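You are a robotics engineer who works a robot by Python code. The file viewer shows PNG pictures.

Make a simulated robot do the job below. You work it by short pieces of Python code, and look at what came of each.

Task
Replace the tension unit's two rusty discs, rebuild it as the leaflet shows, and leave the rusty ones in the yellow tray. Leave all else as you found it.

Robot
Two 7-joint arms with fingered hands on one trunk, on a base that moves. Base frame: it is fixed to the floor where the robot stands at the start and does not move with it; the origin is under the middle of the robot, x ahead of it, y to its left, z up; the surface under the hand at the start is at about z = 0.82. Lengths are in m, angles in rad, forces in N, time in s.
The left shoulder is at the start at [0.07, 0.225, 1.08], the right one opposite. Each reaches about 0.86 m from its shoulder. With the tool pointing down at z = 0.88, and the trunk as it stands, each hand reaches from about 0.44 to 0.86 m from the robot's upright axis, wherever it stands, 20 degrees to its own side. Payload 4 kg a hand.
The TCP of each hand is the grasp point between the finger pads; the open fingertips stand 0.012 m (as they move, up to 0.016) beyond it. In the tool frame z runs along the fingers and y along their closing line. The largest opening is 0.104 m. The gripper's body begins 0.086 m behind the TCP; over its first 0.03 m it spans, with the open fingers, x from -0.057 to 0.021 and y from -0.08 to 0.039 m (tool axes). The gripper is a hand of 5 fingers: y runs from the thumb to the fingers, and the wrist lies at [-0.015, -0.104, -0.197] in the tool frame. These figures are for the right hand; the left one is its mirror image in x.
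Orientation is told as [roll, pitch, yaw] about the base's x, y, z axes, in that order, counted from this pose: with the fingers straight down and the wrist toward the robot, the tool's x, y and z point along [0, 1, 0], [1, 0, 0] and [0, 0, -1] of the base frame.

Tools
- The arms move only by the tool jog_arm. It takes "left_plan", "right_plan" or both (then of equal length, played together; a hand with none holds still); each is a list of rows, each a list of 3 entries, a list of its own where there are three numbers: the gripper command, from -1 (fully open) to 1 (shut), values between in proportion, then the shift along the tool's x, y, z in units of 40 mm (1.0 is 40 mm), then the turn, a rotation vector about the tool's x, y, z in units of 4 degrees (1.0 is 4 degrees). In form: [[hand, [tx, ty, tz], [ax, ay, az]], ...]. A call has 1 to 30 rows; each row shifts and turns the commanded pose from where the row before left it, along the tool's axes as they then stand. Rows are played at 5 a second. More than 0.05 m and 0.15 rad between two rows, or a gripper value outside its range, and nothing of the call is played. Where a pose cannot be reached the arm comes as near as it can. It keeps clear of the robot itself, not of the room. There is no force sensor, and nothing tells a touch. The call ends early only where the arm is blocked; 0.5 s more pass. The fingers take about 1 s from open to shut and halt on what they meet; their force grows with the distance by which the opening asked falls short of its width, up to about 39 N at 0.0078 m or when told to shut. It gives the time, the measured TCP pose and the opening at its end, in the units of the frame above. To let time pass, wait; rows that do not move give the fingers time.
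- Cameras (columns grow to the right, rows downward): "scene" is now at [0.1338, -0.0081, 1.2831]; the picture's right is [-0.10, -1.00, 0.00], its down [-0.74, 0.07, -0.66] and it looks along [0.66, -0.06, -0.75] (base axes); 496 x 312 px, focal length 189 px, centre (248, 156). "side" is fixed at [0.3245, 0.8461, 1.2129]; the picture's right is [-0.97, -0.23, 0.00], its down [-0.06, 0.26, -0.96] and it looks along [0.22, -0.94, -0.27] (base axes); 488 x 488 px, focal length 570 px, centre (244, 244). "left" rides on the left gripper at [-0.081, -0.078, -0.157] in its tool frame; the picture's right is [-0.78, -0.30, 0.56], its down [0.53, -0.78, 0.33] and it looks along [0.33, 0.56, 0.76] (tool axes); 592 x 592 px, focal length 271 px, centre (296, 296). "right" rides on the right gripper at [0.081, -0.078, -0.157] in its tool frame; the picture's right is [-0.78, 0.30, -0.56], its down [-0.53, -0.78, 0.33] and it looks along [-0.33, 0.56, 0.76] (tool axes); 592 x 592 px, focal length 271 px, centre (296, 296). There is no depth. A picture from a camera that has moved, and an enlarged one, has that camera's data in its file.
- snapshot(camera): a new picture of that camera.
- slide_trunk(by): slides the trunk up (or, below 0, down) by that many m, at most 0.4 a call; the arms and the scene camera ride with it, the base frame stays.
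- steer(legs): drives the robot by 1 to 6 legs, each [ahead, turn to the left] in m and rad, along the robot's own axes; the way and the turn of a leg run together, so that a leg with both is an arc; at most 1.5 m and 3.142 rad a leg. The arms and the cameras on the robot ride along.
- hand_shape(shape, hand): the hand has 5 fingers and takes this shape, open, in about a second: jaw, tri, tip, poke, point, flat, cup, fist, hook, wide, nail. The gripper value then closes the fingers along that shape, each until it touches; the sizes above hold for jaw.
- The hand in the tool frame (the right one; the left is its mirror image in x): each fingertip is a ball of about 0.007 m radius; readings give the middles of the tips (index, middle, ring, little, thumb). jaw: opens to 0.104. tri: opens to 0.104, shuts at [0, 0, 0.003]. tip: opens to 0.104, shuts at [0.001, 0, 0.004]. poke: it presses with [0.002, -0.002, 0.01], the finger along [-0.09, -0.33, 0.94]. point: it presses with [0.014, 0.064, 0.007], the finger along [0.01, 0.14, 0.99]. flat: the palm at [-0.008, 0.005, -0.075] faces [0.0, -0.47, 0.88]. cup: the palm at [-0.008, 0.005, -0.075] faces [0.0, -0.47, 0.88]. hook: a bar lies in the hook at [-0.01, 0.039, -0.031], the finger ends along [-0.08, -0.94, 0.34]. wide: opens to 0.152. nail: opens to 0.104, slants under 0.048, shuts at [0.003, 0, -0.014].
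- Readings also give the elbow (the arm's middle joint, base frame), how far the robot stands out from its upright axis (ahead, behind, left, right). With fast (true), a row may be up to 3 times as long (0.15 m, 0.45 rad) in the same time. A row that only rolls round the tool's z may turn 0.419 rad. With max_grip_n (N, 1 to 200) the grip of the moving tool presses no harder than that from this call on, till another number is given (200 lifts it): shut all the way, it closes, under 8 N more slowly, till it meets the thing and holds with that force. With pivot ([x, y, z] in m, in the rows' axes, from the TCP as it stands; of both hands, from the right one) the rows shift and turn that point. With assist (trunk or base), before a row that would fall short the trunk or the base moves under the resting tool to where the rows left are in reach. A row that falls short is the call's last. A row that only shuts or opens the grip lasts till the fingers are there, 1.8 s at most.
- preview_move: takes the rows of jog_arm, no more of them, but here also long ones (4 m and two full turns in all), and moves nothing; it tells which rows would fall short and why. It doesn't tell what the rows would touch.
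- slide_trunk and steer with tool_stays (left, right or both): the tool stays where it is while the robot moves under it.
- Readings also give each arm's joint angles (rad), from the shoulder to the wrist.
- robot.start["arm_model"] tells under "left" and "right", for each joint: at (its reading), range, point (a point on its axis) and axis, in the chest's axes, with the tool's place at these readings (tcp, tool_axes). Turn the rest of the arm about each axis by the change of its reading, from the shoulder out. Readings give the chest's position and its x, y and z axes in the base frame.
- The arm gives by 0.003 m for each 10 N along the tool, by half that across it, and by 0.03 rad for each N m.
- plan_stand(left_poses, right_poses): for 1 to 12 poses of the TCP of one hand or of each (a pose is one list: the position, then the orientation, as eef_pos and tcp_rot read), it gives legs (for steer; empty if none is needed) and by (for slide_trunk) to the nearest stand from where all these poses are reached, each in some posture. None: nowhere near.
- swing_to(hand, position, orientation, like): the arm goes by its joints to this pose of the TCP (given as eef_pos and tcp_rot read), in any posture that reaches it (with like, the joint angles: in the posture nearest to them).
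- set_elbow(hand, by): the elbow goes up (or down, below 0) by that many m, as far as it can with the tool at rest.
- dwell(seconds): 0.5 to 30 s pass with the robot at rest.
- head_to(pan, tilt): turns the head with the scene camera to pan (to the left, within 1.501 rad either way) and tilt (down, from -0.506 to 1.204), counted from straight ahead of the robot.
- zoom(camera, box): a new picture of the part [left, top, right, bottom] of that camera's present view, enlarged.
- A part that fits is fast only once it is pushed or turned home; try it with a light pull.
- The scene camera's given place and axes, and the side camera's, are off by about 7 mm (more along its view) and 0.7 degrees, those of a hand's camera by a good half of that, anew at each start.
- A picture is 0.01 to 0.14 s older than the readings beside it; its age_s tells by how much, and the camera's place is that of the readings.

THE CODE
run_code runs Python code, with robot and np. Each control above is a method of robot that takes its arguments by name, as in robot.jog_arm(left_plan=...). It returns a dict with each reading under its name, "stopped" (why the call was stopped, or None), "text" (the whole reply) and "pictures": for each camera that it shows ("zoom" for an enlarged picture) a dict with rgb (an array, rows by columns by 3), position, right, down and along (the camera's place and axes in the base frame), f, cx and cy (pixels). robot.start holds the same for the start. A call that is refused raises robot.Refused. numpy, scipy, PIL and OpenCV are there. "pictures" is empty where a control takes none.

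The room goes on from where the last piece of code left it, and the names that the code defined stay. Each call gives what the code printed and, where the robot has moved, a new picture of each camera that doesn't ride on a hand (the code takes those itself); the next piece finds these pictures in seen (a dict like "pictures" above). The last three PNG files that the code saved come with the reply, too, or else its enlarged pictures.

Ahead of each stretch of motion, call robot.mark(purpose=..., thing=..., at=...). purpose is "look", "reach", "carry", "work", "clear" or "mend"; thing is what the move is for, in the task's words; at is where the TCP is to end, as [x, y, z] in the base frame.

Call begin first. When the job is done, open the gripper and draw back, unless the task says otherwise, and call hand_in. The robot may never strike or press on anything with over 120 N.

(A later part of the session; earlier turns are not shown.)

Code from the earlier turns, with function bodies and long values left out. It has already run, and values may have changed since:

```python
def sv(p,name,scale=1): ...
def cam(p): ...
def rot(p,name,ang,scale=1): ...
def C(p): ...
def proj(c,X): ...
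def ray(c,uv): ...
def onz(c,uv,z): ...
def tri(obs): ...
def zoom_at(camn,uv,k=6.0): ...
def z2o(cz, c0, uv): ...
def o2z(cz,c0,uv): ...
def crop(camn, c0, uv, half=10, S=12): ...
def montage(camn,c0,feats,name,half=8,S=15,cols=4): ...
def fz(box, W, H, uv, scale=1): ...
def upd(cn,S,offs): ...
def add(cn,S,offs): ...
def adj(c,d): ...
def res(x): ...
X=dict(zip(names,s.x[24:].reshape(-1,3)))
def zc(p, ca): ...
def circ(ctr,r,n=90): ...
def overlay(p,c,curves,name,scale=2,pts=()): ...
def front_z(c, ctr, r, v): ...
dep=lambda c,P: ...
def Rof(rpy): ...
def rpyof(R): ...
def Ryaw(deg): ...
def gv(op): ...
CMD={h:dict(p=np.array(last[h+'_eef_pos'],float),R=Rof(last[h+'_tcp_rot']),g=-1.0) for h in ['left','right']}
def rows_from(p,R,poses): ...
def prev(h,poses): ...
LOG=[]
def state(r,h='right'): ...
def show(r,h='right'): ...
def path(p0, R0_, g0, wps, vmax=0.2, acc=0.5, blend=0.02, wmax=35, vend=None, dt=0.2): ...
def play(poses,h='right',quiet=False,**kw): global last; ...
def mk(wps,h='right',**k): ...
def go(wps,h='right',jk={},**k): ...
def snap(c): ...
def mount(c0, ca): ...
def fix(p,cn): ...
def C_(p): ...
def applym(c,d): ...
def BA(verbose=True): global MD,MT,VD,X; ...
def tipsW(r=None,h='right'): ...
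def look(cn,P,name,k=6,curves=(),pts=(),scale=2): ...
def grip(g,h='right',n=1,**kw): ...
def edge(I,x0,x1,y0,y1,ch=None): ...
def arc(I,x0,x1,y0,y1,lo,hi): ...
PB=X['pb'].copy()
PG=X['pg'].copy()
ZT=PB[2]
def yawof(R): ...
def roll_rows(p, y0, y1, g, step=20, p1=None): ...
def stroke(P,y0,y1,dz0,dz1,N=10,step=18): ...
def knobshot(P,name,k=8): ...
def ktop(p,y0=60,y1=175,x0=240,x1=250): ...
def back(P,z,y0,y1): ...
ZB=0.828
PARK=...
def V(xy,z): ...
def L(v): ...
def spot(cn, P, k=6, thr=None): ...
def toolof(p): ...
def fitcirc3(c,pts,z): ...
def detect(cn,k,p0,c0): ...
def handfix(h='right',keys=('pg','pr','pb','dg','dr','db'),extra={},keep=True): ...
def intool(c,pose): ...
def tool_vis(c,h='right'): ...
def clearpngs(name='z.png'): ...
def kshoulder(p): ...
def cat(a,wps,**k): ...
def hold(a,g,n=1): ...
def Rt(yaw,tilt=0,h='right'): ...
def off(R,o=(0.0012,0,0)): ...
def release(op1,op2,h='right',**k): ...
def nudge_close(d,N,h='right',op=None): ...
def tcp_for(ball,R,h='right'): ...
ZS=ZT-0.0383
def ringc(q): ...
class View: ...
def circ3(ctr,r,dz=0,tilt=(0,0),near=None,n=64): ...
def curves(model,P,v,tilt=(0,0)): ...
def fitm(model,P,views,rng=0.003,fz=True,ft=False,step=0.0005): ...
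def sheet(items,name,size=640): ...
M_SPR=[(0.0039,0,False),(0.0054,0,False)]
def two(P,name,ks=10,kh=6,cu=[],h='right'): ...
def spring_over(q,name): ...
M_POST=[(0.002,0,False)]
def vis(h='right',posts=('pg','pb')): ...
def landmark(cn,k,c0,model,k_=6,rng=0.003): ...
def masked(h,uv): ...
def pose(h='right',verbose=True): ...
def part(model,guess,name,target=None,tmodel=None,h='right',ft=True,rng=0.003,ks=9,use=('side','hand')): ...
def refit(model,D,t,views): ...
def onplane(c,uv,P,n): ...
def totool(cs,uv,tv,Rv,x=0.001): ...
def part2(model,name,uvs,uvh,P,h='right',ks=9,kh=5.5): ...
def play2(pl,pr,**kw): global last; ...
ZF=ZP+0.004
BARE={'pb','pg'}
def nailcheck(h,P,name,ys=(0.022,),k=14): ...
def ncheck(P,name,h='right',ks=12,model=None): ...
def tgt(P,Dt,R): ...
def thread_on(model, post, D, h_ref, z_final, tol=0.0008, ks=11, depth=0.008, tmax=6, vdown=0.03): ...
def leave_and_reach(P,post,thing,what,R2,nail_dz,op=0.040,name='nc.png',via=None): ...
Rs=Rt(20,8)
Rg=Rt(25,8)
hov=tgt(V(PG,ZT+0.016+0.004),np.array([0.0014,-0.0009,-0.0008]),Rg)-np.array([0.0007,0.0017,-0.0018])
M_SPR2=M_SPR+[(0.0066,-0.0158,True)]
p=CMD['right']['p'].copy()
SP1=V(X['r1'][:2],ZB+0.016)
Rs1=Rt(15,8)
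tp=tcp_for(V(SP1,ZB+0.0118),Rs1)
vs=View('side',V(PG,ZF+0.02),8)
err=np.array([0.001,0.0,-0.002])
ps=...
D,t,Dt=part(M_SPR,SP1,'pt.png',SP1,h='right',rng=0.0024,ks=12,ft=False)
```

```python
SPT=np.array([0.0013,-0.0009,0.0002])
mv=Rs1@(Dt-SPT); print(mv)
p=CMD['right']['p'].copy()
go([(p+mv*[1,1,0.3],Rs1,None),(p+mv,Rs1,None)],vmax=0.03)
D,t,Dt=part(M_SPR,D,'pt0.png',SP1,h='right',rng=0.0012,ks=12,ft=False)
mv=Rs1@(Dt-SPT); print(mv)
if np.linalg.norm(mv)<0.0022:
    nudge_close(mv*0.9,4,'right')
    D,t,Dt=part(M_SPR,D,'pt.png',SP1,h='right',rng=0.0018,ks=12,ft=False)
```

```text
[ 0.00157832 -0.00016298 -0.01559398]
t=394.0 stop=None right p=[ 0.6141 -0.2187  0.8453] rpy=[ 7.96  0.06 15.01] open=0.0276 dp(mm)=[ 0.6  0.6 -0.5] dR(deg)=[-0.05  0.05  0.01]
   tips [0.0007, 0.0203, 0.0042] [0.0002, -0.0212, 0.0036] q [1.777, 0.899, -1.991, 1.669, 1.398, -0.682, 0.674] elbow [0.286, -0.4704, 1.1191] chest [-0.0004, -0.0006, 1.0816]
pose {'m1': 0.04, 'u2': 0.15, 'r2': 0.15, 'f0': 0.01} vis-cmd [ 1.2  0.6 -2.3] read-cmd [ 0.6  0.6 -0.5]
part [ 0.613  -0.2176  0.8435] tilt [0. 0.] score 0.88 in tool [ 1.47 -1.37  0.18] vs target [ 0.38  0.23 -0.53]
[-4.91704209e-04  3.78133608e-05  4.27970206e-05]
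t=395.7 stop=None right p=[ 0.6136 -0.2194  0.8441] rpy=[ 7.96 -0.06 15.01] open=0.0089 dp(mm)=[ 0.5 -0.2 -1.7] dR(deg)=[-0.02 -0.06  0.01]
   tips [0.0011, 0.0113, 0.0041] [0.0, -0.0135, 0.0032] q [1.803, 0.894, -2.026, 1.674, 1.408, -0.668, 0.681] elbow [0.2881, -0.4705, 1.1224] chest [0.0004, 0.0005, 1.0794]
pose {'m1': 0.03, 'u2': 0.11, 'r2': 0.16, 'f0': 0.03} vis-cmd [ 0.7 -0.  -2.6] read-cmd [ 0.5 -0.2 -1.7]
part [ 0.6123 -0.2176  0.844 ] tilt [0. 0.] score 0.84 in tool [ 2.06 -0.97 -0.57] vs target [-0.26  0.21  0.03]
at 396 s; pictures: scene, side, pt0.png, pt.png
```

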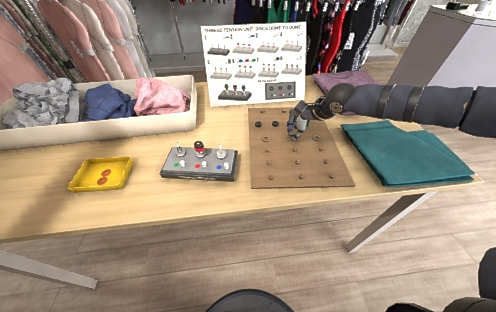

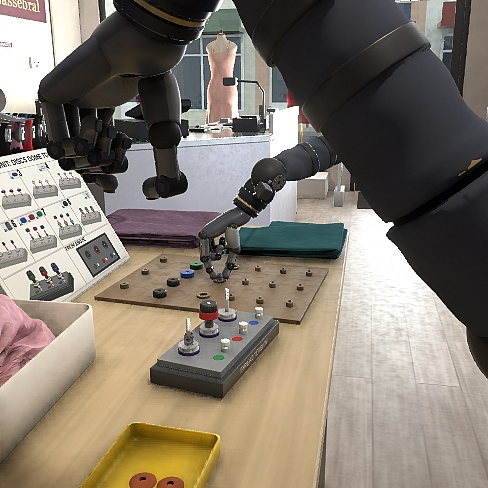

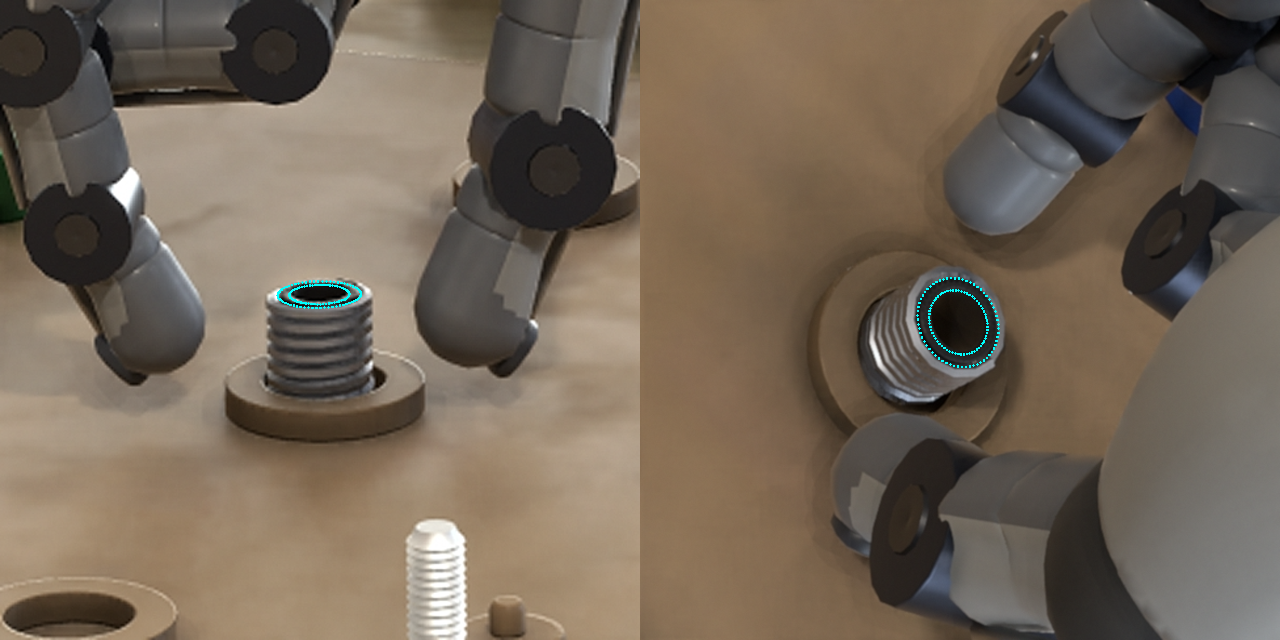

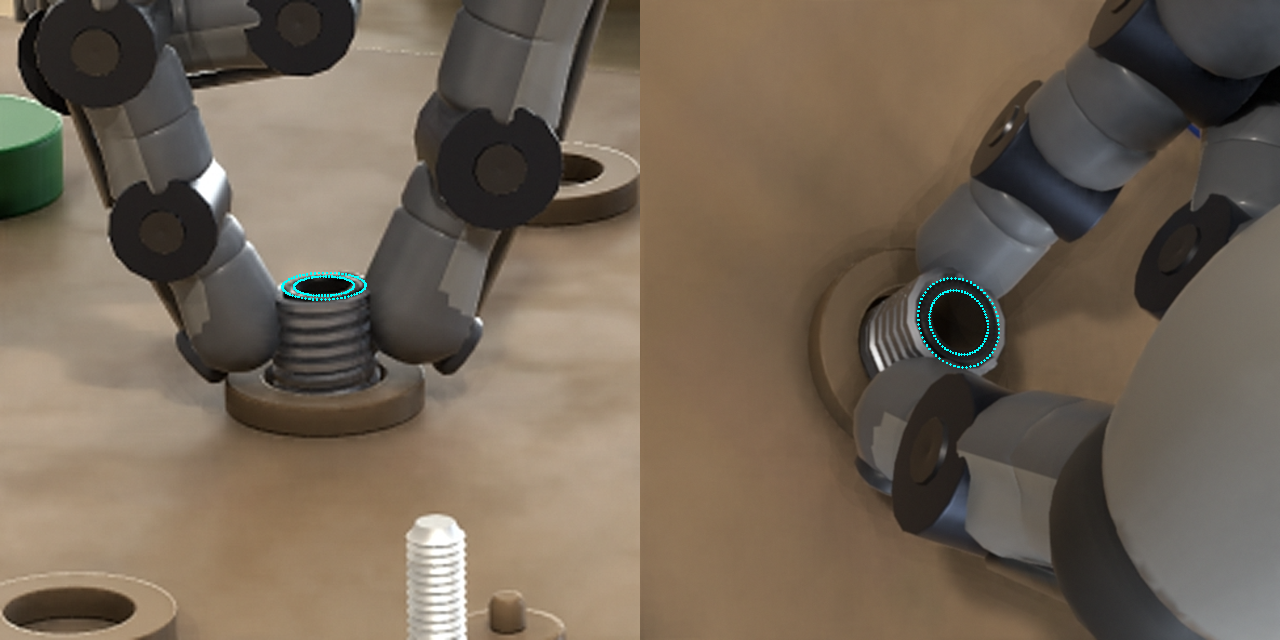

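```python
robot.mark(purpose="carry", thing="spring onto the blue post", at=[0.533,0.027,0.884])
p=CMD['right']['p'].copy()
hov=tgt(V(PB,ZT+0.016+0.004),np.array([0.0018,-0.0008,-0.0005]),Rs1)-np.array([0.0005,0.001,-0.0016])
ps=mk([(p+[0.0,0.0,0.010],Rs1,1.0)],vmax=0.03)
ps=cat(ps,[(p+[0.0,0.0,0.04],Rs1,1.0),(np.array([0.575,-0.09,0.935]),Rs1,1.0),(V(hov[:2]+[0.003,-0.008],0.942),Rs1,1.0),(hov+[0,0,0.008],Rs1,1.0),(hov,Rs1,1.0)],vmax=0.15,acc=0.3)
play(ps)
BARE.discard('pb'); BARE.add('pg')
D,t,Dt=part(M_SPR2,V(PB,ZT+0.020),'pt.png',V(PB,ZT),tmodel=M_POST,h='right',rng=0.003,ks=11)
```

```text
t=399.0 stop=None right p=[0.5342 0.0266 0.9247] rpy=[ 7.96  0.06 14.9 ] open=0.0088 dp(mm)=[ 0.4  1.1 -2.4] dR(deg)=[-0.05  0.05 -0.1 ]
   tips [0.0011, 0.0113, 0.0041] [0.0, -0.0135, 0.0032] q [1.953, 0.386, -1.899, 1.847, 1.244, -0.977, 1.417] elbow [0.3637, -0.3312, 1.1915] chest [0.0005, -0.0001, 1.0804]
pose {'dg': 0.09, 'dr': 0.11, 'db': 0.09, 'pr': 0.23, 'n0': 0.18, 'm1': 0.12, 'pg': 0.03} vis-cmd [ 0.5  1.3 -1.7] read-cmd [ 0.4  1.1 -2.4]
part [0.5332 0.0287 0.9259] tilt [0.  0.3] score 0.78 in tool [ 2.16 -0.53 -0.19] vs target [ 0.14  0.8  19.65]
at 399 s; pictures: scene, side, pt.png
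```

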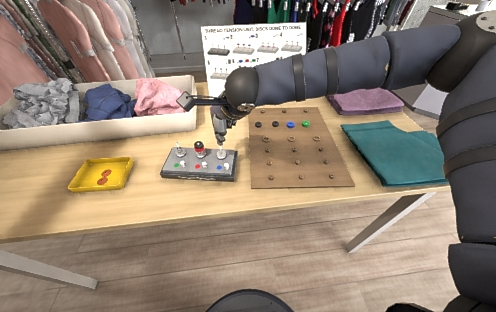

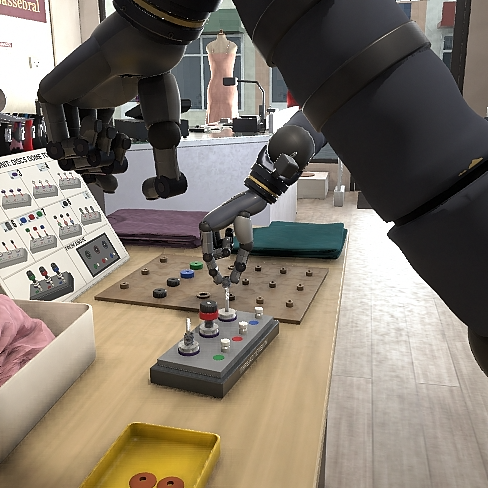

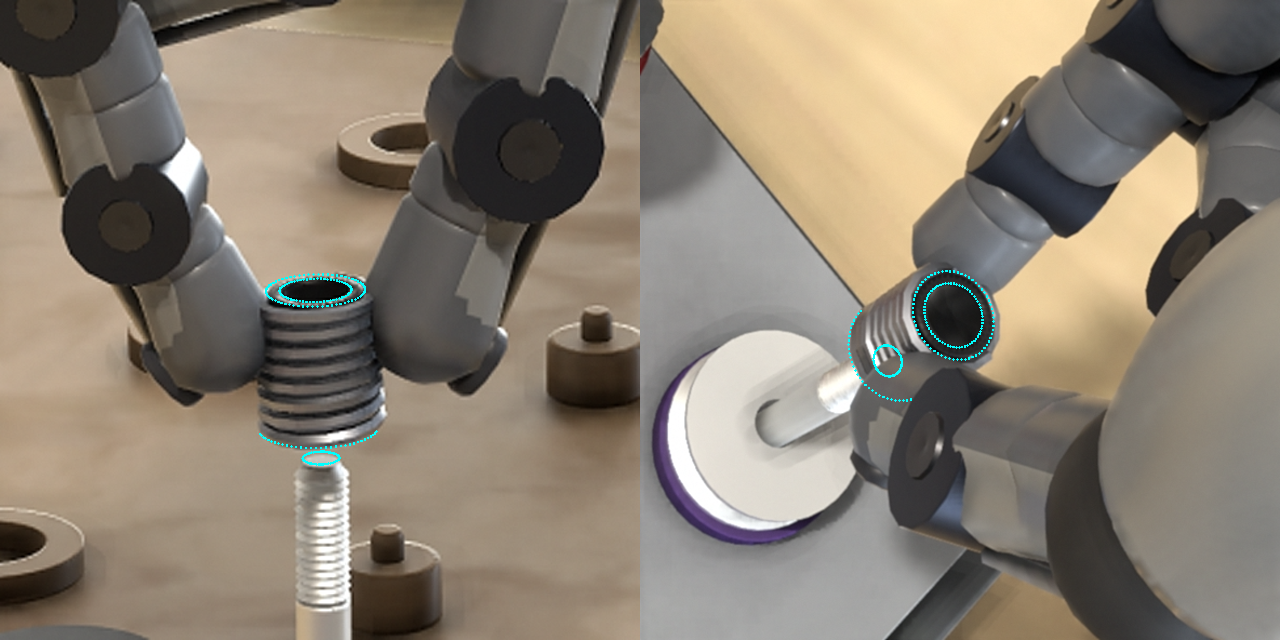

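```python
D,t,Dt=thread_on(M_SPR2,PB,D,0.016,ZS+0.016+0.0008,depth=0.010,tmax=9,tol=0.001)
print(PARK)
for t_,h,p,R,r in LOG:
    if h=='right' and 150<t_<190:
        print(t_,np.round(p,4),r['right_opening'],np.round(np.degrees(r['right_tcp_rot']),1),r['right_fingertips'][0],r['right_fingertips'][4])
```

```text
t=400.6 stop=None right p=[0.5348 0.0248 0.9114] rpy=[ 7.96 -0.06 15.01] open=0.0088 dp(mm)=[ 1.1 -0.  -2. ] dR(deg)=[-0.02 -0.06  0.01]
   tips [0.0011, 0.0113, 0.0041] [0.0, -0.0135, 0.0032] q [1.927, 0.387, -1.911, 1.852, 1.204, -0.967, 1.438] elbow [0.3631, -0.3338, 1.1819] chest [0.0004, 0.0001, 1.0804]
pose {'dg': 0.12, 'dr': 0.11, 'db': 0.12, 'pr': 0.18, 'n0': 0.08, 'm1': 0.07} vis-cmd [ 0.8  1.1 -2.5] read-cmd [ 1.1 -0.  -2. ]
part [0.5333 0.0278 0.9116] tilt [0. 0.] score 0.77 in tool [ 2.23 -0.62 -0.32] vs target [ 0.21 -0.09  5.38]
t=402.1 stop=None right p=[0.5336 0.0259 0.8858] rpy=[ 7.96 -0.06 15.01] open=0.0076 dp(mm)=[ 0.1  1.  -0.8] dR(deg)=[-0.02 -0.06  0.01]
   tips [0.0009, 0.0097, 0.0034] [0.001, -0.0151, 0.0028] q [1.887, 0.377, -1.948, 1.855, 1.131, -0.941, 1.487] elbow [0.3704, -0.33, 1.1721] chest [-0.0009, 0.0003, 1.0806]
pose {'dg': 0.03, 'dr': 0.05, 'db': 0.05, 'm1': 0.02} vis-cmd [ 1.2  1.2 -1.5] read-cmd [ 0.1  1.  -0.8]
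part [0.5331 0.0286 0.8857] tilt [ 0.8 -1.3] score 0.7 in tool [ 2.88 -0.91 -0.33] vs target [0.07 0.66 1.  ]
{'knobB': array([ 0.7  , -0.115]), 'knobG': array([ 0.695, -0.175]), 'capB': array([ 0.69 , -0.235]), 'capG': array([ 0.685, -0.295])}
152.9 [0.5556 0.1543 0.9084] 0.0363 [  0.4  -0.1 -36. ] [0.0, 0.0268, 0.0048] [0.0011, -0.0268, 0.0026]
154.4 [0.5556 0.1543 0.9084] 0.0199 [  0.2  -0.1 -36. ] [0.0002, 0.0174, 0.004] [0.0, -0.0181, 0.0033]
157.3 [0.5556 0.1543 0.9108] 0.0195 [ -0.3  -0.2 126.1] [0.0015, 0.0154, 0.0047] [0.003, -0.0191, 0.0034]
162.2 [ 0.695  -0.175   0.8385] 0.0192 [ 0.  -0.5 34.7] [0.0013, 0.0163, 0.0037] [0.0014, -0.0183, 0.0033]
164.3 [ 0.695 -0.175  0.839] 0.0326 [ 0.1 -0.3 34.8] [0.0007, 0.0209, 0.0032] [0.0009, -0.0212, 0.0024]
168.6 [0.556  0.1531 0.8951] 0.0418 [ 0.  0. 20.] [-0.0003, 0.0276, 0.0048] [-0.0003, -0.0293, 0.0023]
170.1 [0.556  0.1531 0.8951] 0.0224 [ 0.  0. 20.] [-0.0004, 0.0179, 0.004] [0.0, -0.0189, 0.0034]
171.7 [0.556  0.1531 0.9282] 0.0223 [ 0.  0. 20.] [-0.0002, 0.0183, 0.0039] [0.0, -0.0189, 0.0034]
175.4 [ 0.685  -0.295   0.8398] 0.0224 [ 0.2  0.1 14.9] [0.0001, 0.0182, 0.0037] [0.0, -0.0189, 0.0034]
177.3 [ 0.685  -0.295   0.8398] 0.0423 [ 0.2  0.1 14.9] [0.0007, 0.0284, 0.0022] [0.0011, -0.0247, 0.0016]
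181.4 [0.5324 0.0265 0.8951] 0.0431 [ 0.1  0.1 14.9] [0.0004, 0.0294, 0.0048] [-0.0009, -0.0299, 0.0028]
183.0 [0.5326 0.0252 0.896 ] 0.0189 [ 0.1 -0.1 14.9] [0.0008, 0.0181, 0.0053] [0.0006, -0.0203, 0.0029]
187.0 [ 0.69   -0.235   0.8396] 0.0216 [ 0.1 -0.1 14.9] [0.0001, 0.0164, 0.004] [0.0, -0.021, 0.0035]
188.9 [ 0.69   -0.235   0.8396] 0.0471 [ 0.1  0.  14.9] [0.0001, 0.0325, 0.0041] [-0.0006, -0.0295, 0.0034]
at 402 s; pictures: scene, side, pt1.png, pt.png
```

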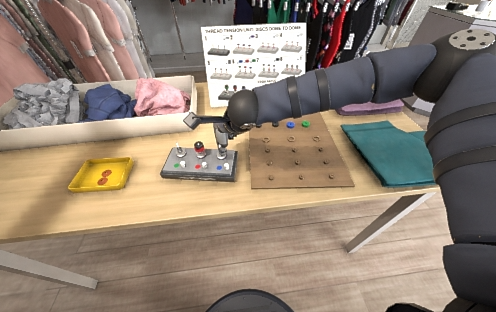

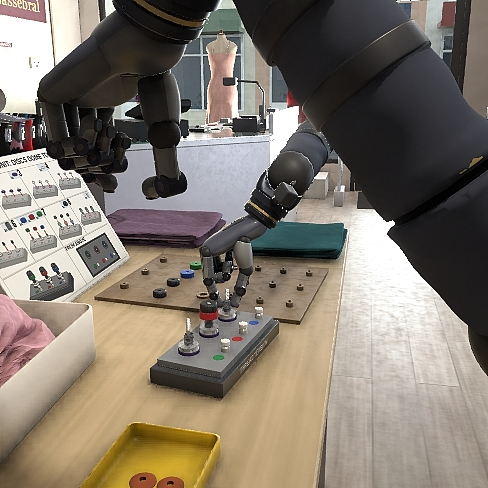

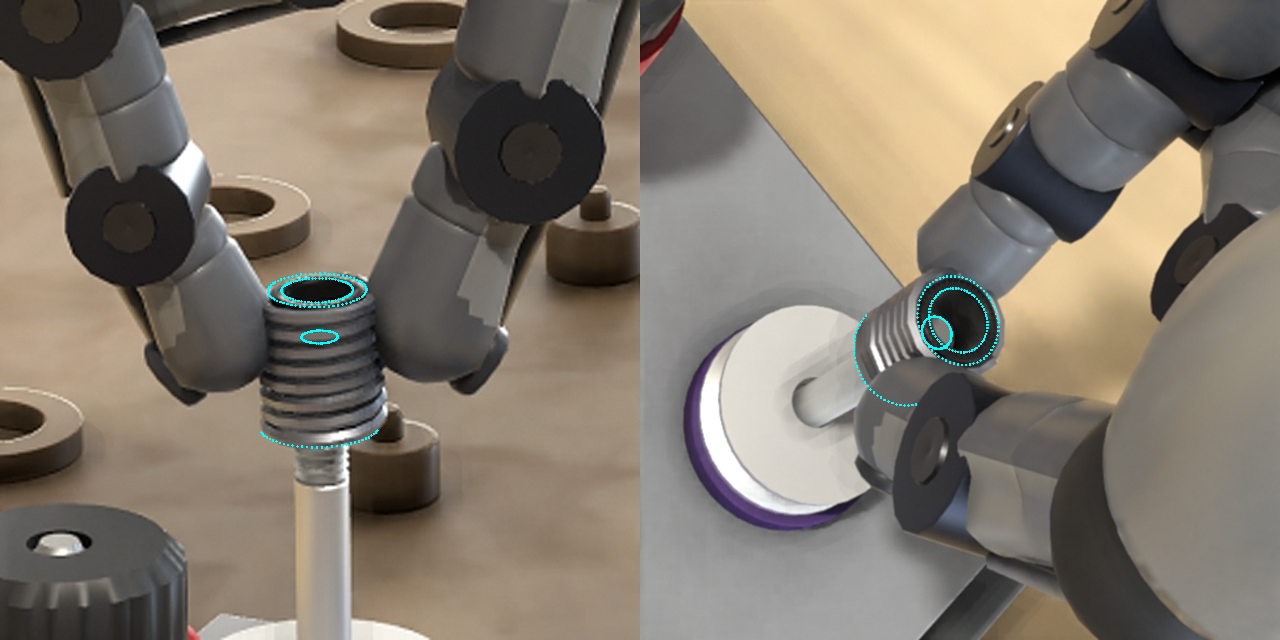

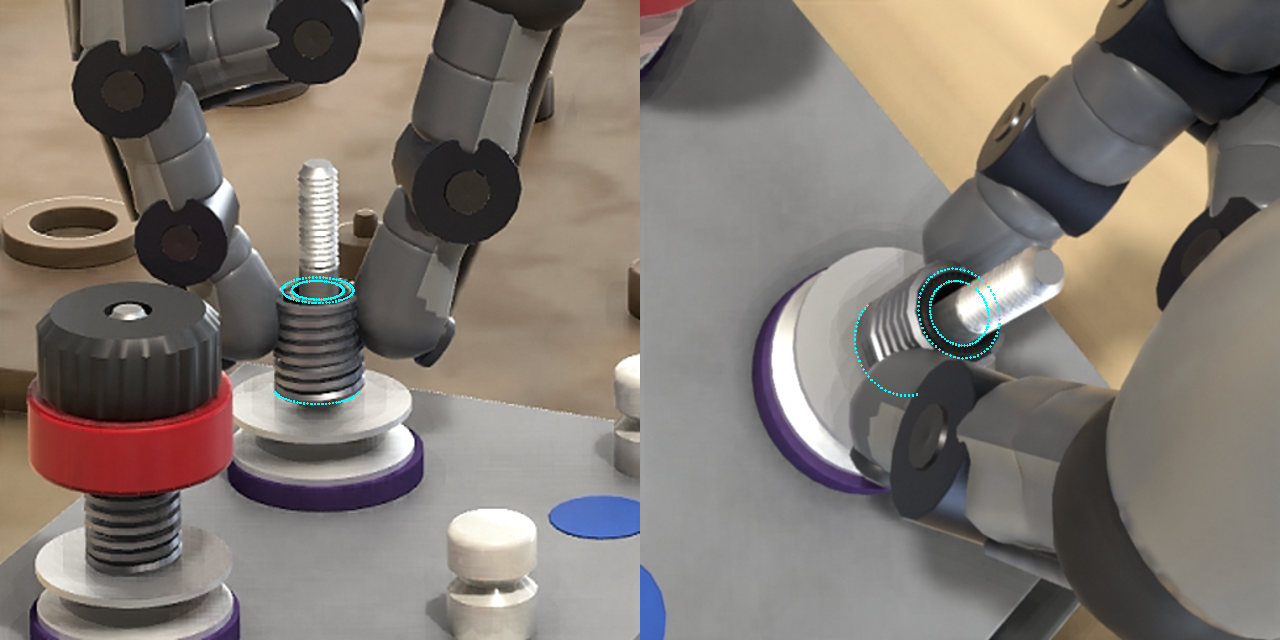

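```python
M_CAP=[(0.0145,0,False),(0.0037,0,False),(0.0145,-0.010,True)]
M_KNOB=[(0.011,0,False),(0.0033,0,False),(0.0128,-0.012,True)]
G={'capG':(M_CAP,V((0.685,-0.294),ZB+0.010)),'capB':(M_CAP,V((0.689,-0.234),ZB+0.010)),'knobG':(M_KNOB,V((0.697,-0.175),ZB+0.012)),'knobB':(M_KNOB,V((0.703,-0.114),ZB+0.012))}
items=[];POS={}
for k,(m,P) in G.items():
    vs=View('side',P,14); Q,_,s_=fitm(m,P,[vs],rng=0.005,fz=False); POS[k]=Q; print(k,np.round(Q,4),round(s_,2)); items.append((vs,curves(m,Q,vs),[]))
sheet(items,'parks.png',size=420)
p=CMD['right']['p'].copy()
play([(p+[0,-0.0003,-0.0013],Rs1,1.0)],quiet=True)
robot.mark(purpose="clear", thing="spring on the blue post", at=[0.533,0.026,0.925])
release(0.016,0.026)
p=CMD['right']['p'].copy()
play(mk([(V(p,0.922),Rs1,gv(0.028))],vmax=0.08),quiet=True)
vs=View('side',V(PB,ZF+0.02),8); overlay(vs.p,vs.c,[],'nc.png',scale=1.4)
Rc=Rt(15,0)
tp=tcp_for(V(POS['capG'],ZB+0.0083),Rc)
robot.mark(purpose="reach", thing="green cap", at=[float(x) for x in tp])
err=np.array([0.0006,0.0004,-0.002])
ps=mk([(V(p+[0.008,-0.014,0],0.928),Rs1,gv(0.030)),(tp-err+[-0.008,0.02,0.055],Rc,gv(0.043)),(tp-err+[0,0,0.016],Rc,gv(0.043))],vmax=0.2,acc=0.35)
play(ps)
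BARE.update({'pb','pg'})
D,t,Dt=part(M_CAP,POS['capG'],'pt.png',POS['capG'],h='right',rng=0.003,ks=12,ft=False)
```

```text
capG [ 0.6859 -0.2932  0.838 ] 0.91
capB [ 0.6871 -0.234   0.838 ] 0.97
knobG [ 0.6983 -0.1772  0.84  ] 0.92
knobB [ 0.7018 -0.1114  0.84  ] 0.92
t=408.6 stop=None right p=[ 0.6855 -0.2954  0.8557] rpy=[ 0.34 -0.17 14.9 ] open=0.0389 dp(mm)=[ 0.  -1.1 -2.3] dR(deg)=[ 0.38 -0.08 -0.1 ]
   tips [-0.0001, 0.028, 0.0038] [-0.0008, -0.0285, 0.0032] q [1.77, 0.812, -1.991, 1.314, 1.607, -0.71, 0.284] elbow [0.3095, -0.4492, 1.1189] chest [-0.0003, 0.0, 1.0792]
pose {'r2': 0.04, 'f0': 0.06} vis-cmd [ 2.1 -1.3 -1.8] read-cmd [ 0.  -1.1 -2.3]
part [ 0.6865 -0.2937  0.8379] tilt [0. 0.] score 0.87 in tool [ 2.06 -0.59 18.34] vs target [ 0.63 -0.53 -0.1 ]
at 409 s; pictures: scene, side, parks.png, nc.png, pt.png
```

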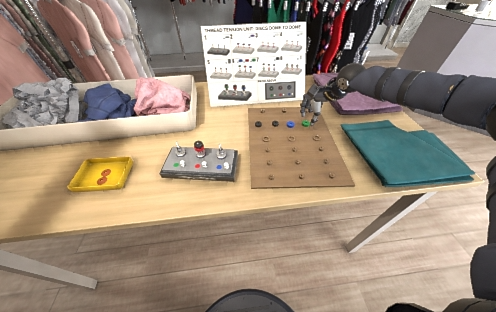

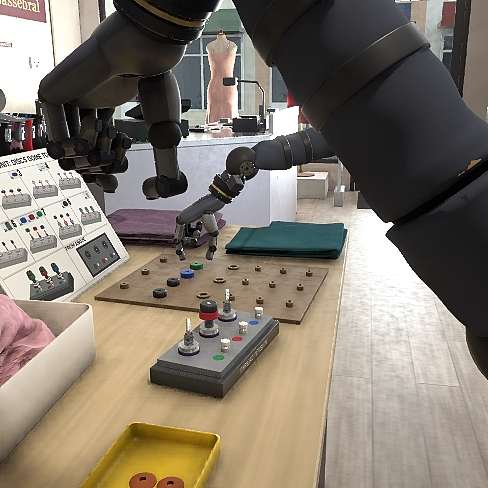

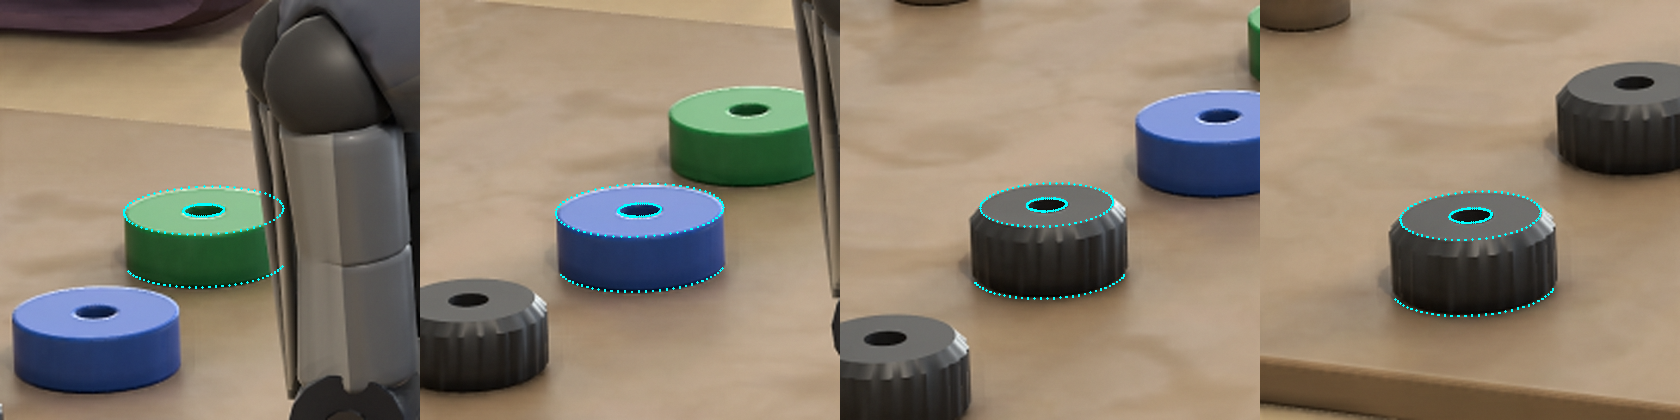

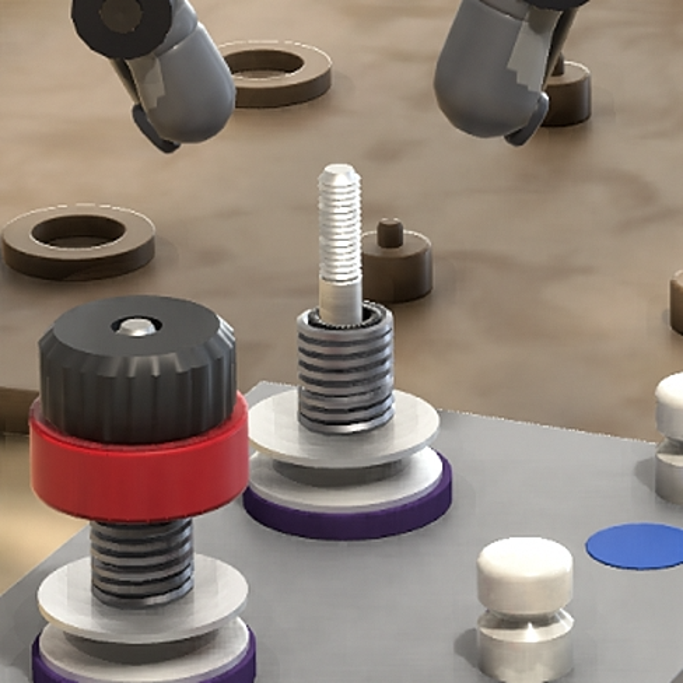

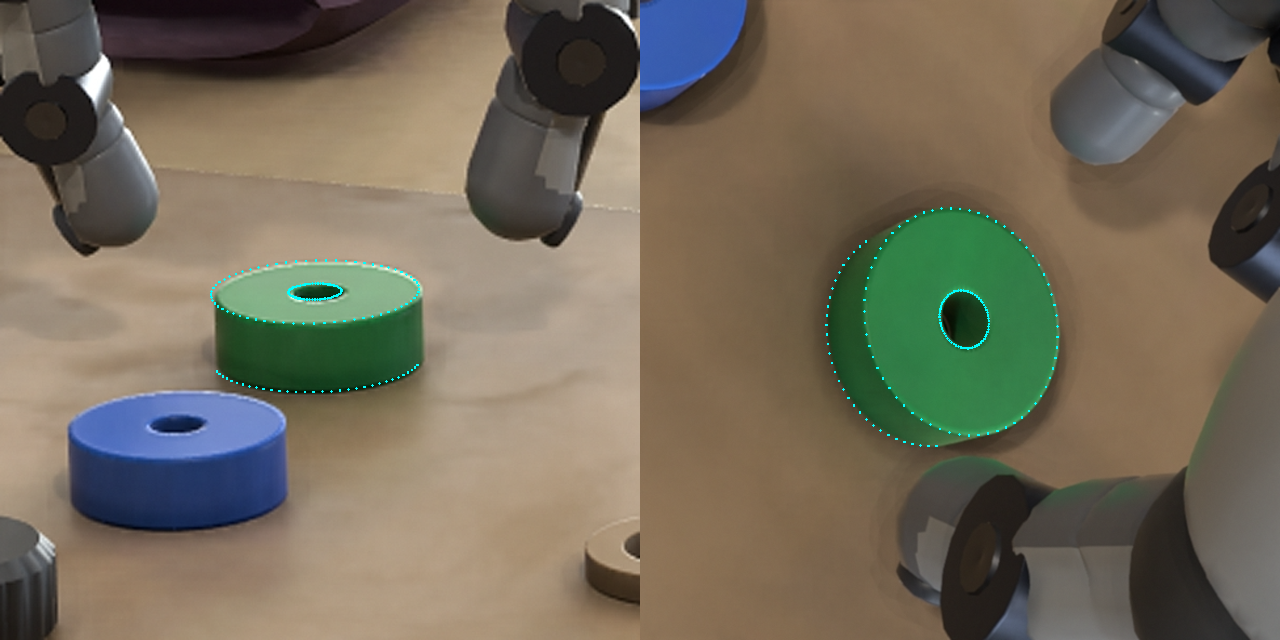

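```python
def down_and_pinch(model,D,Dt,T,N,tol=0.0022,ks=12):
    R=CMD['right']['R']; mv=R@(Dt-T); p=CMD['right']['p'].copy()
    go([(p+mv*[1,1,0.3],R,None),(p+mv,R,None)],vmax=0.03)
    D,t,Dt=part(model,D,'pt0.png',D,h='right',rng=0.0012,ks=ks,ft=False)
    mv=R@(Dt-T); print('left to go',np.round(mv*1000,2))
    if np.linalg.norm(mv)<tol:
        nudge_close(mv*0.9,N,'right')
        D,t,Dt=part(model,D,'pt.png',D,h='right',rng=0.0018,ks=ks,ft=True)
    return D,t,Dt
CPT=np.array([0.0005,-0.0007,0.0020])
D,t,Dt=down_and_pinch(M_CAP,D,Dt,CPT,5)
```

```text
t=409.8 stop=None right p=[ 0.6851 -0.2937  0.8399] rpy=[ 0.23 -0.17 14.78] open=0.0391 dp(mm)=[-0.1 -0.9 -1.8] dR(deg)=[ 0.27 -0.11 -0.22]
   tips [-0.0001, 0.028, 0.0038] [-0.0008, -0.0285, 0.0032] q [1.745, 0.81, -1.997, 1.323, 1.578, -0.682, 0.311] elbow [0.3072, -0.4529, 1.1088] chest [-0.0004, 0.0, 1.0792]
pose {'r2': 0.05, 'f0': 0.06} vis-cmd [ 0.5 -0.3 -1. ] read-cmd [-0.1 -0.9 -1.8]
part [ 0.6865 -0.2937  0.8379] tilt [0. 0.] score 0.86 in tool [-0.85  0.61  2.76] vs target [ 0.01 -0.04 -0.02]
left to go [ 1.62 -0.97 -0.76]
t=410.7 stop=None right p=[ 0.6874 -0.2923  0.8398] rpy=[ 0.34 -0.29 14.9 ] open=0.0237 dp(mm)=[ 0.8  1.4 -1.2] dR(deg)=[ 0.41 -0.19 -0.1 ]
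   tips [0.0002, 0.0187, 0.005] [0.0, -0.0208, 0.0032] q [1.742, 0.806, -1.993, 1.314, 1.583, -0.681, 0.304] elbow [0.3107, -0.4506, 1.112] chest [-0.0004, 0.0002, 1.0792]
pose {'r2': 0.05, 'f0': 0.06} vis-cmd [ 1.4  1.4 -0.3] read-cmd [ 0.8  1.4 -1.2]
part [ 0.6875 -0.2935  0.8379] tilt [-0.4  0.5] score 0.83 in tool [-1.12 -0.84  2.81] vs target [ 0.98  0.19 -0.02]
at 411 s; pictures: scene, side, pt0.png, pt.png
```

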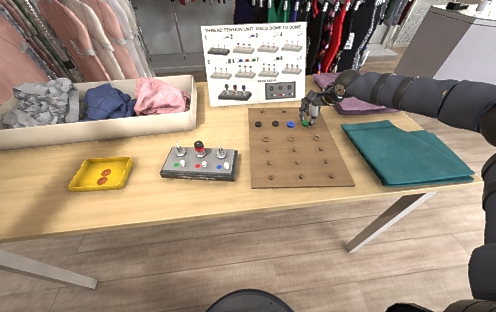

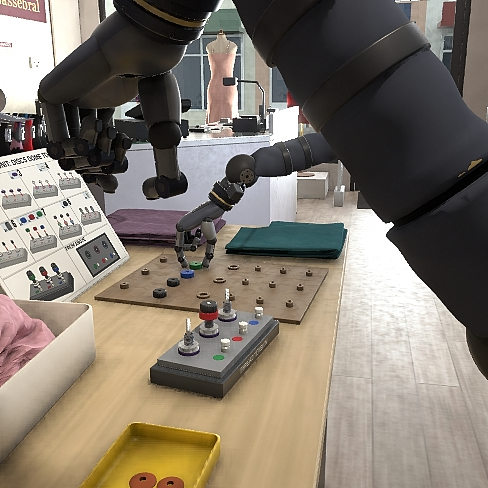

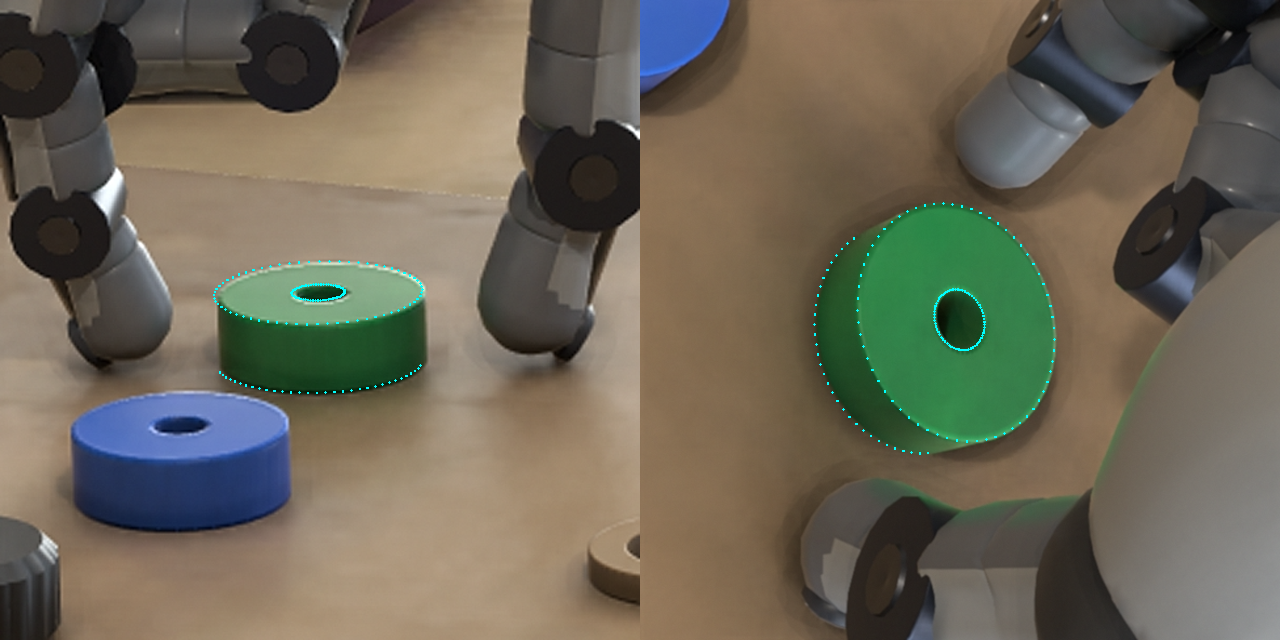

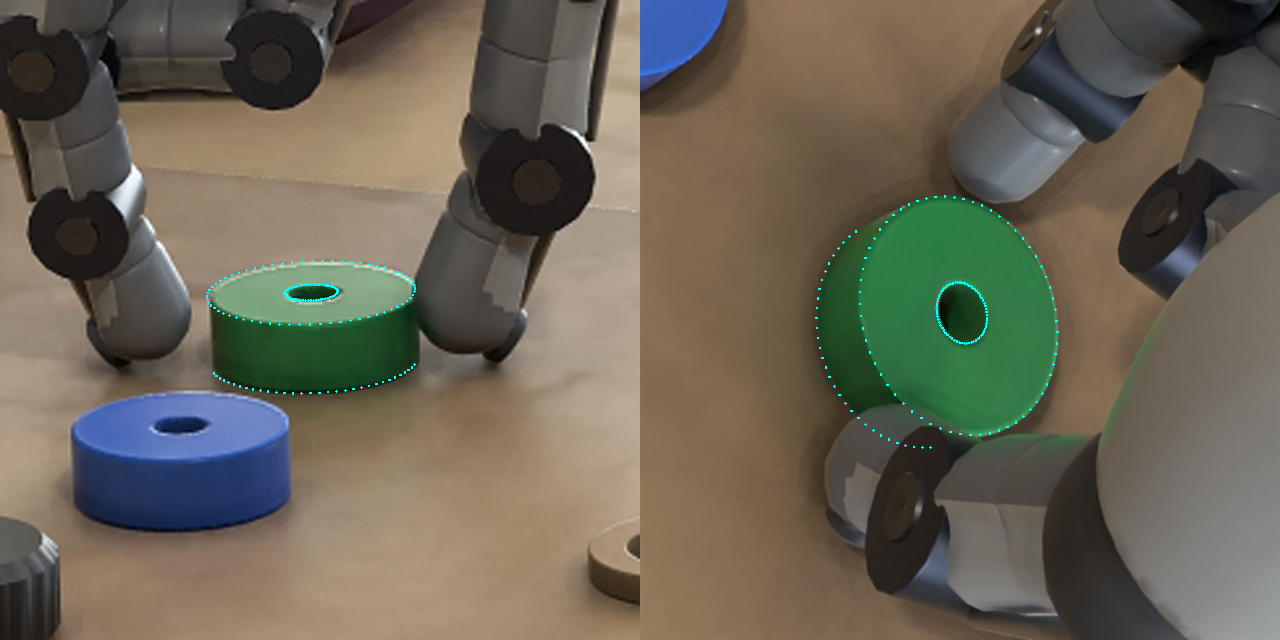

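```python
nudge_close([0.0002,-0.0006,0.0004],7,'right')
D,t,Dt=part(M_CAP,D,'pt.png',D,h='right',rng=0.0018,ks=12,ft=True)
```

```text
t=411.6 stop=None right p=[ 0.6861 -0.2928  0.8411] rpy=[ 0.34 -0.17 14.9 ] open=0.0227 dp(mm)=[-0.7  1.5 -0.3] dR(deg)=[ 0.38 -0.08 -0.1 ]
   tips [0.0013, 0.0164, 0.0042] [-0.0008, -0.0199, 0.003] q [1.742, 0.808, -1.993, 1.312, 1.585, -0.682, 0.302] elbow [0.3085, -0.4517, 1.1116] chest [-0.0005, 0.0002, 1.0792]
pose {'r2': 0.03, 'f0': 0.06} vis-cmd [ 0.3  1.  -1.1] read-cmd [-0.7  1.5 -0.3]
part [ 0.6871 -0.2938  0.8382] tilt [0.3 0.3] score 0.73 in tool [-0.52 -0.12  2.04] vs target [-0.38 -0.3   0.32]
at 412 s; pictures: scene, side, pt.png
```

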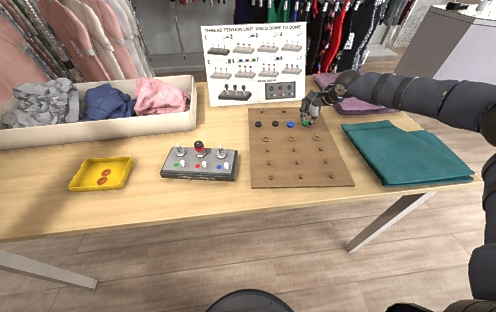

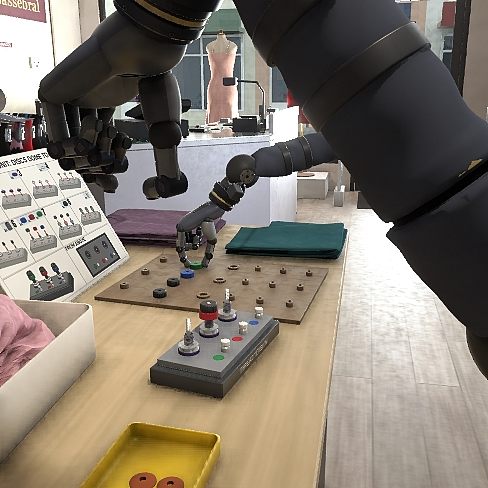

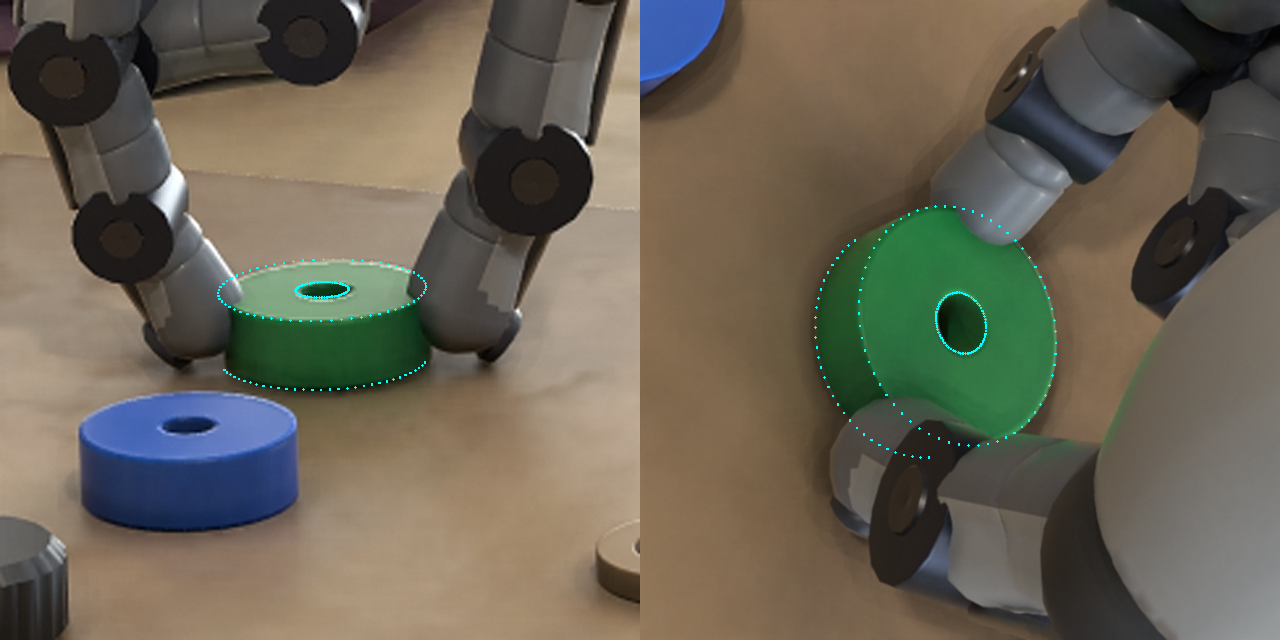

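```python
robot.mark(purpose="carry", thing="green cap onto the green post", at=[0.556,0.153,0.897])
Rg=Rt(20,0)
p=CMD['right']['p'].copy()
hov=tgt(V(PG,ZT+0.010+0.0035),np.array([-0.0003,-0.0003,0.0021]),Rg)-np.array([0.0003,0.0014,-0.0016])
ps=mk([(p+[0.0,0.0,0.008],Rc,1.0)],vmax=0.03)
r=play(ps,quiet=True); print(r['right_opening'])
if r['right_opening']>0.018:
    ps=mk([(p+[0.0,0.0,0.04],Rc,1.0),(np.array([0.62,-0.10,0.935]),Rg,1.0),(np.array([0.575,0.06,0.945]),Rg,1.0),(V(hov[:2]+[0.002,-0.008],0.943),Rg,1.0),(hov+[0,0,0.008],Rg,1.0),(hov,Rg,1.0)],vmax=0.17,acc=0.3)
    play(ps)
    BARE.discard('pg'); BARE.add('pb')
    D,t,Dt=part(M_CAP,V(PG,ZT+0.0135),'pt.png',V(PG,ZT),tmodel=M_POST,h='right',rng=0.003,ks=11)
```

```text
0.022
t=416.7 stop=None right p=[0.5558 0.1526 0.9214] rpy=[ 0.06 -0.23 19.94] open=0.022 dp(mm)=[ 0.3 -0.6 -2. ] dR(deg)=[ 0.13 -0.2  -0.06]
   tips [0.0013, 0.0164, 0.0042] [-0.0008, -0.0199, 0.003] q [1.85, -0.031, -1.791, 1.419, 1.267, -1.115, 1.243] elbow [0.3865, -0.1958, 1.1676] chest [-0.0004, 0.0007, 1.0783]
pose {'dg': 0.13, 'dr': 0.09, 'db': 0.17, 'pb': 0.23} vis-cmd [-0.9  0.6 -3.2] read-cmd [ 0.3 -0.6 -2. ]
part [0.5544 0.1535 0.9184] tilt [0.7 0.7] score 0.78 in tool [-0.25 -0.31  1.75] vs target [-1.23 -0.75 12.21]
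at 417 s; pictures: scene, side, pt.png
```

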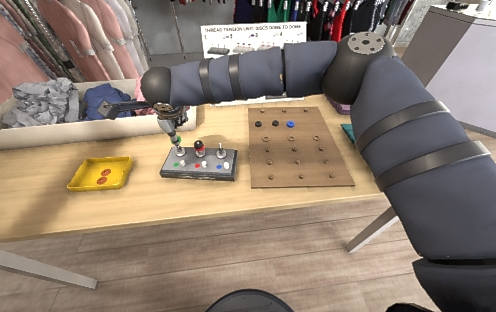

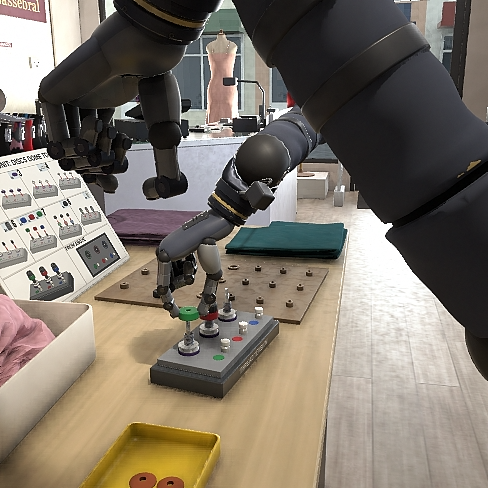

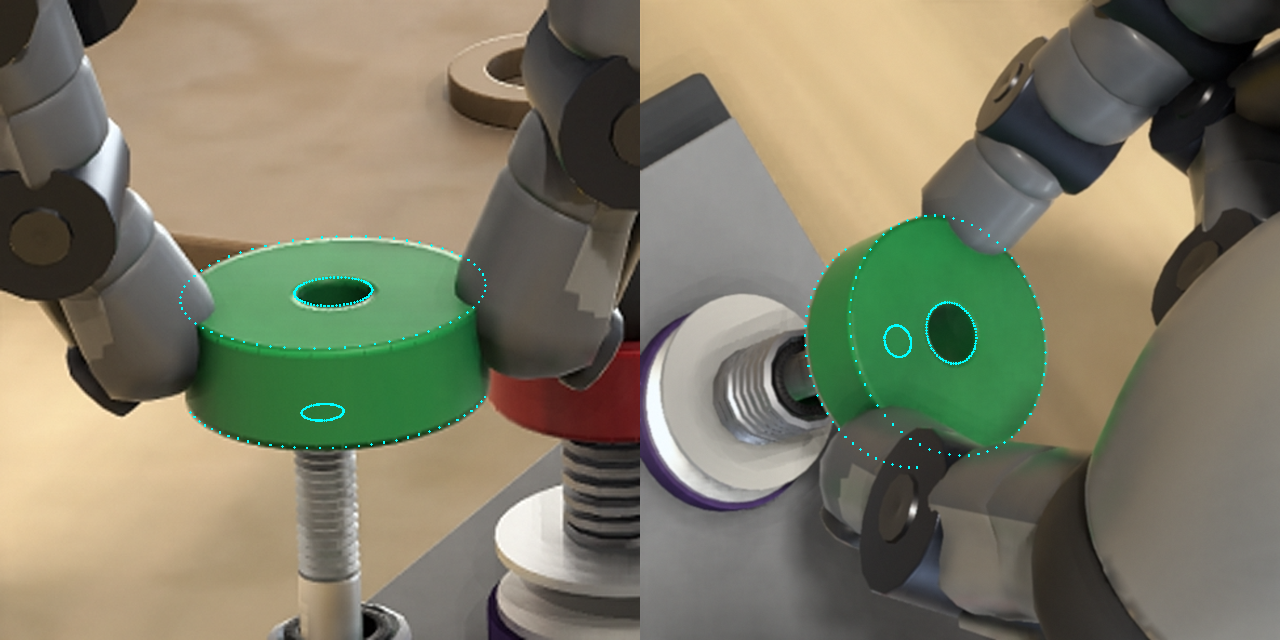

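```python
D,t,Dt=thread_on(M_CAP,PG,D,0.010,ZT-0.0123+0.0005,depth=0.008,tmax=7,tol=0.0008,vdown=0.02)
```

```text
pose {'dg': 0.09, 'dr': 0.09, 'db': 0.12, 'pb': 0.15} vis-cmd [-1.1  1.3 -2.2] read-cmd [ 0.2  1.3 -2.9]
part [0.5556 0.1548 0.9184] tilt [1.7 0.6] score 0.78 in tool [-0.38 -0.13  2.03] vs target [-0.04  0.58 12.18]
t=418.4 stop=None right p=[0.5581 0.1532 0.9111] rpy=[ 0.06 -0.17 19.94] open=0.0236 dp(mm)=[ 1.4 -0.3 -1.4] dR(deg)=[ 0.11 -0.14 -0.06]
   tips [0.0004, 0.0173, 0.0033] [0.0007, -0.0196, 0.0027] q [1.766, -0.024, -1.719, 1.408, 1.182, -1.173, 1.22] elbow [0.3962, -0.1991, 1.1407] chest [0.0001, -0.0001, 1.0785]
pose {'dg': 0.14, 'dr': 0.12, 'db': 0.16, 'pr': 0.18, 'pb': 0.1} vis-cmd [ 0.4  1.6 -1.4] read-cmd [ 1.4 -0.3 -1.4]
part [0.5563 0.1548 0.9095] tilt [0.8 1.1] score 0.78 in tool [ 0.09 -0.78  1.49] vs target [0.64 0.59 3.28]
t=419.8 stop=None right p=[0.5564 0.1541 0.8957] rpy=[ 0.06 -0.23 19.94] open=0.0229 dp(mm)=[ 0.2  1.  -1.7] dR(deg)=[ 0.13 -0.2  -0.06]
   tips [0.0004, 0.0173, 0.0033] [0.0007, -0.0196, 0.0027] q [1.742, -0.023, -1.735, 1.417, 1.152, -1.159, 1.239] elbow [0.3962, -0.197, 1.1315] chest [0.0001, -0.0001, 1.0785]
pose {'dg': 0.15, 'dr': 0.1, 'db': 0.13, 'pr': 0.19, 'pb': 0.04} vis-cmd [ 0.1  1.3 -2.2] read-cmd [ 0.2  1.  -1.7]
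part [0.5557 0.1539 0.8938] tilt [1.4 0.1] score 0.7 in tool [-0.12 -0.75  1.43] vs target [ 0.08 -0.31 -0.66]
at 420 s; pictures: scene, side, pt0.png, pt1.png, pt.png
```

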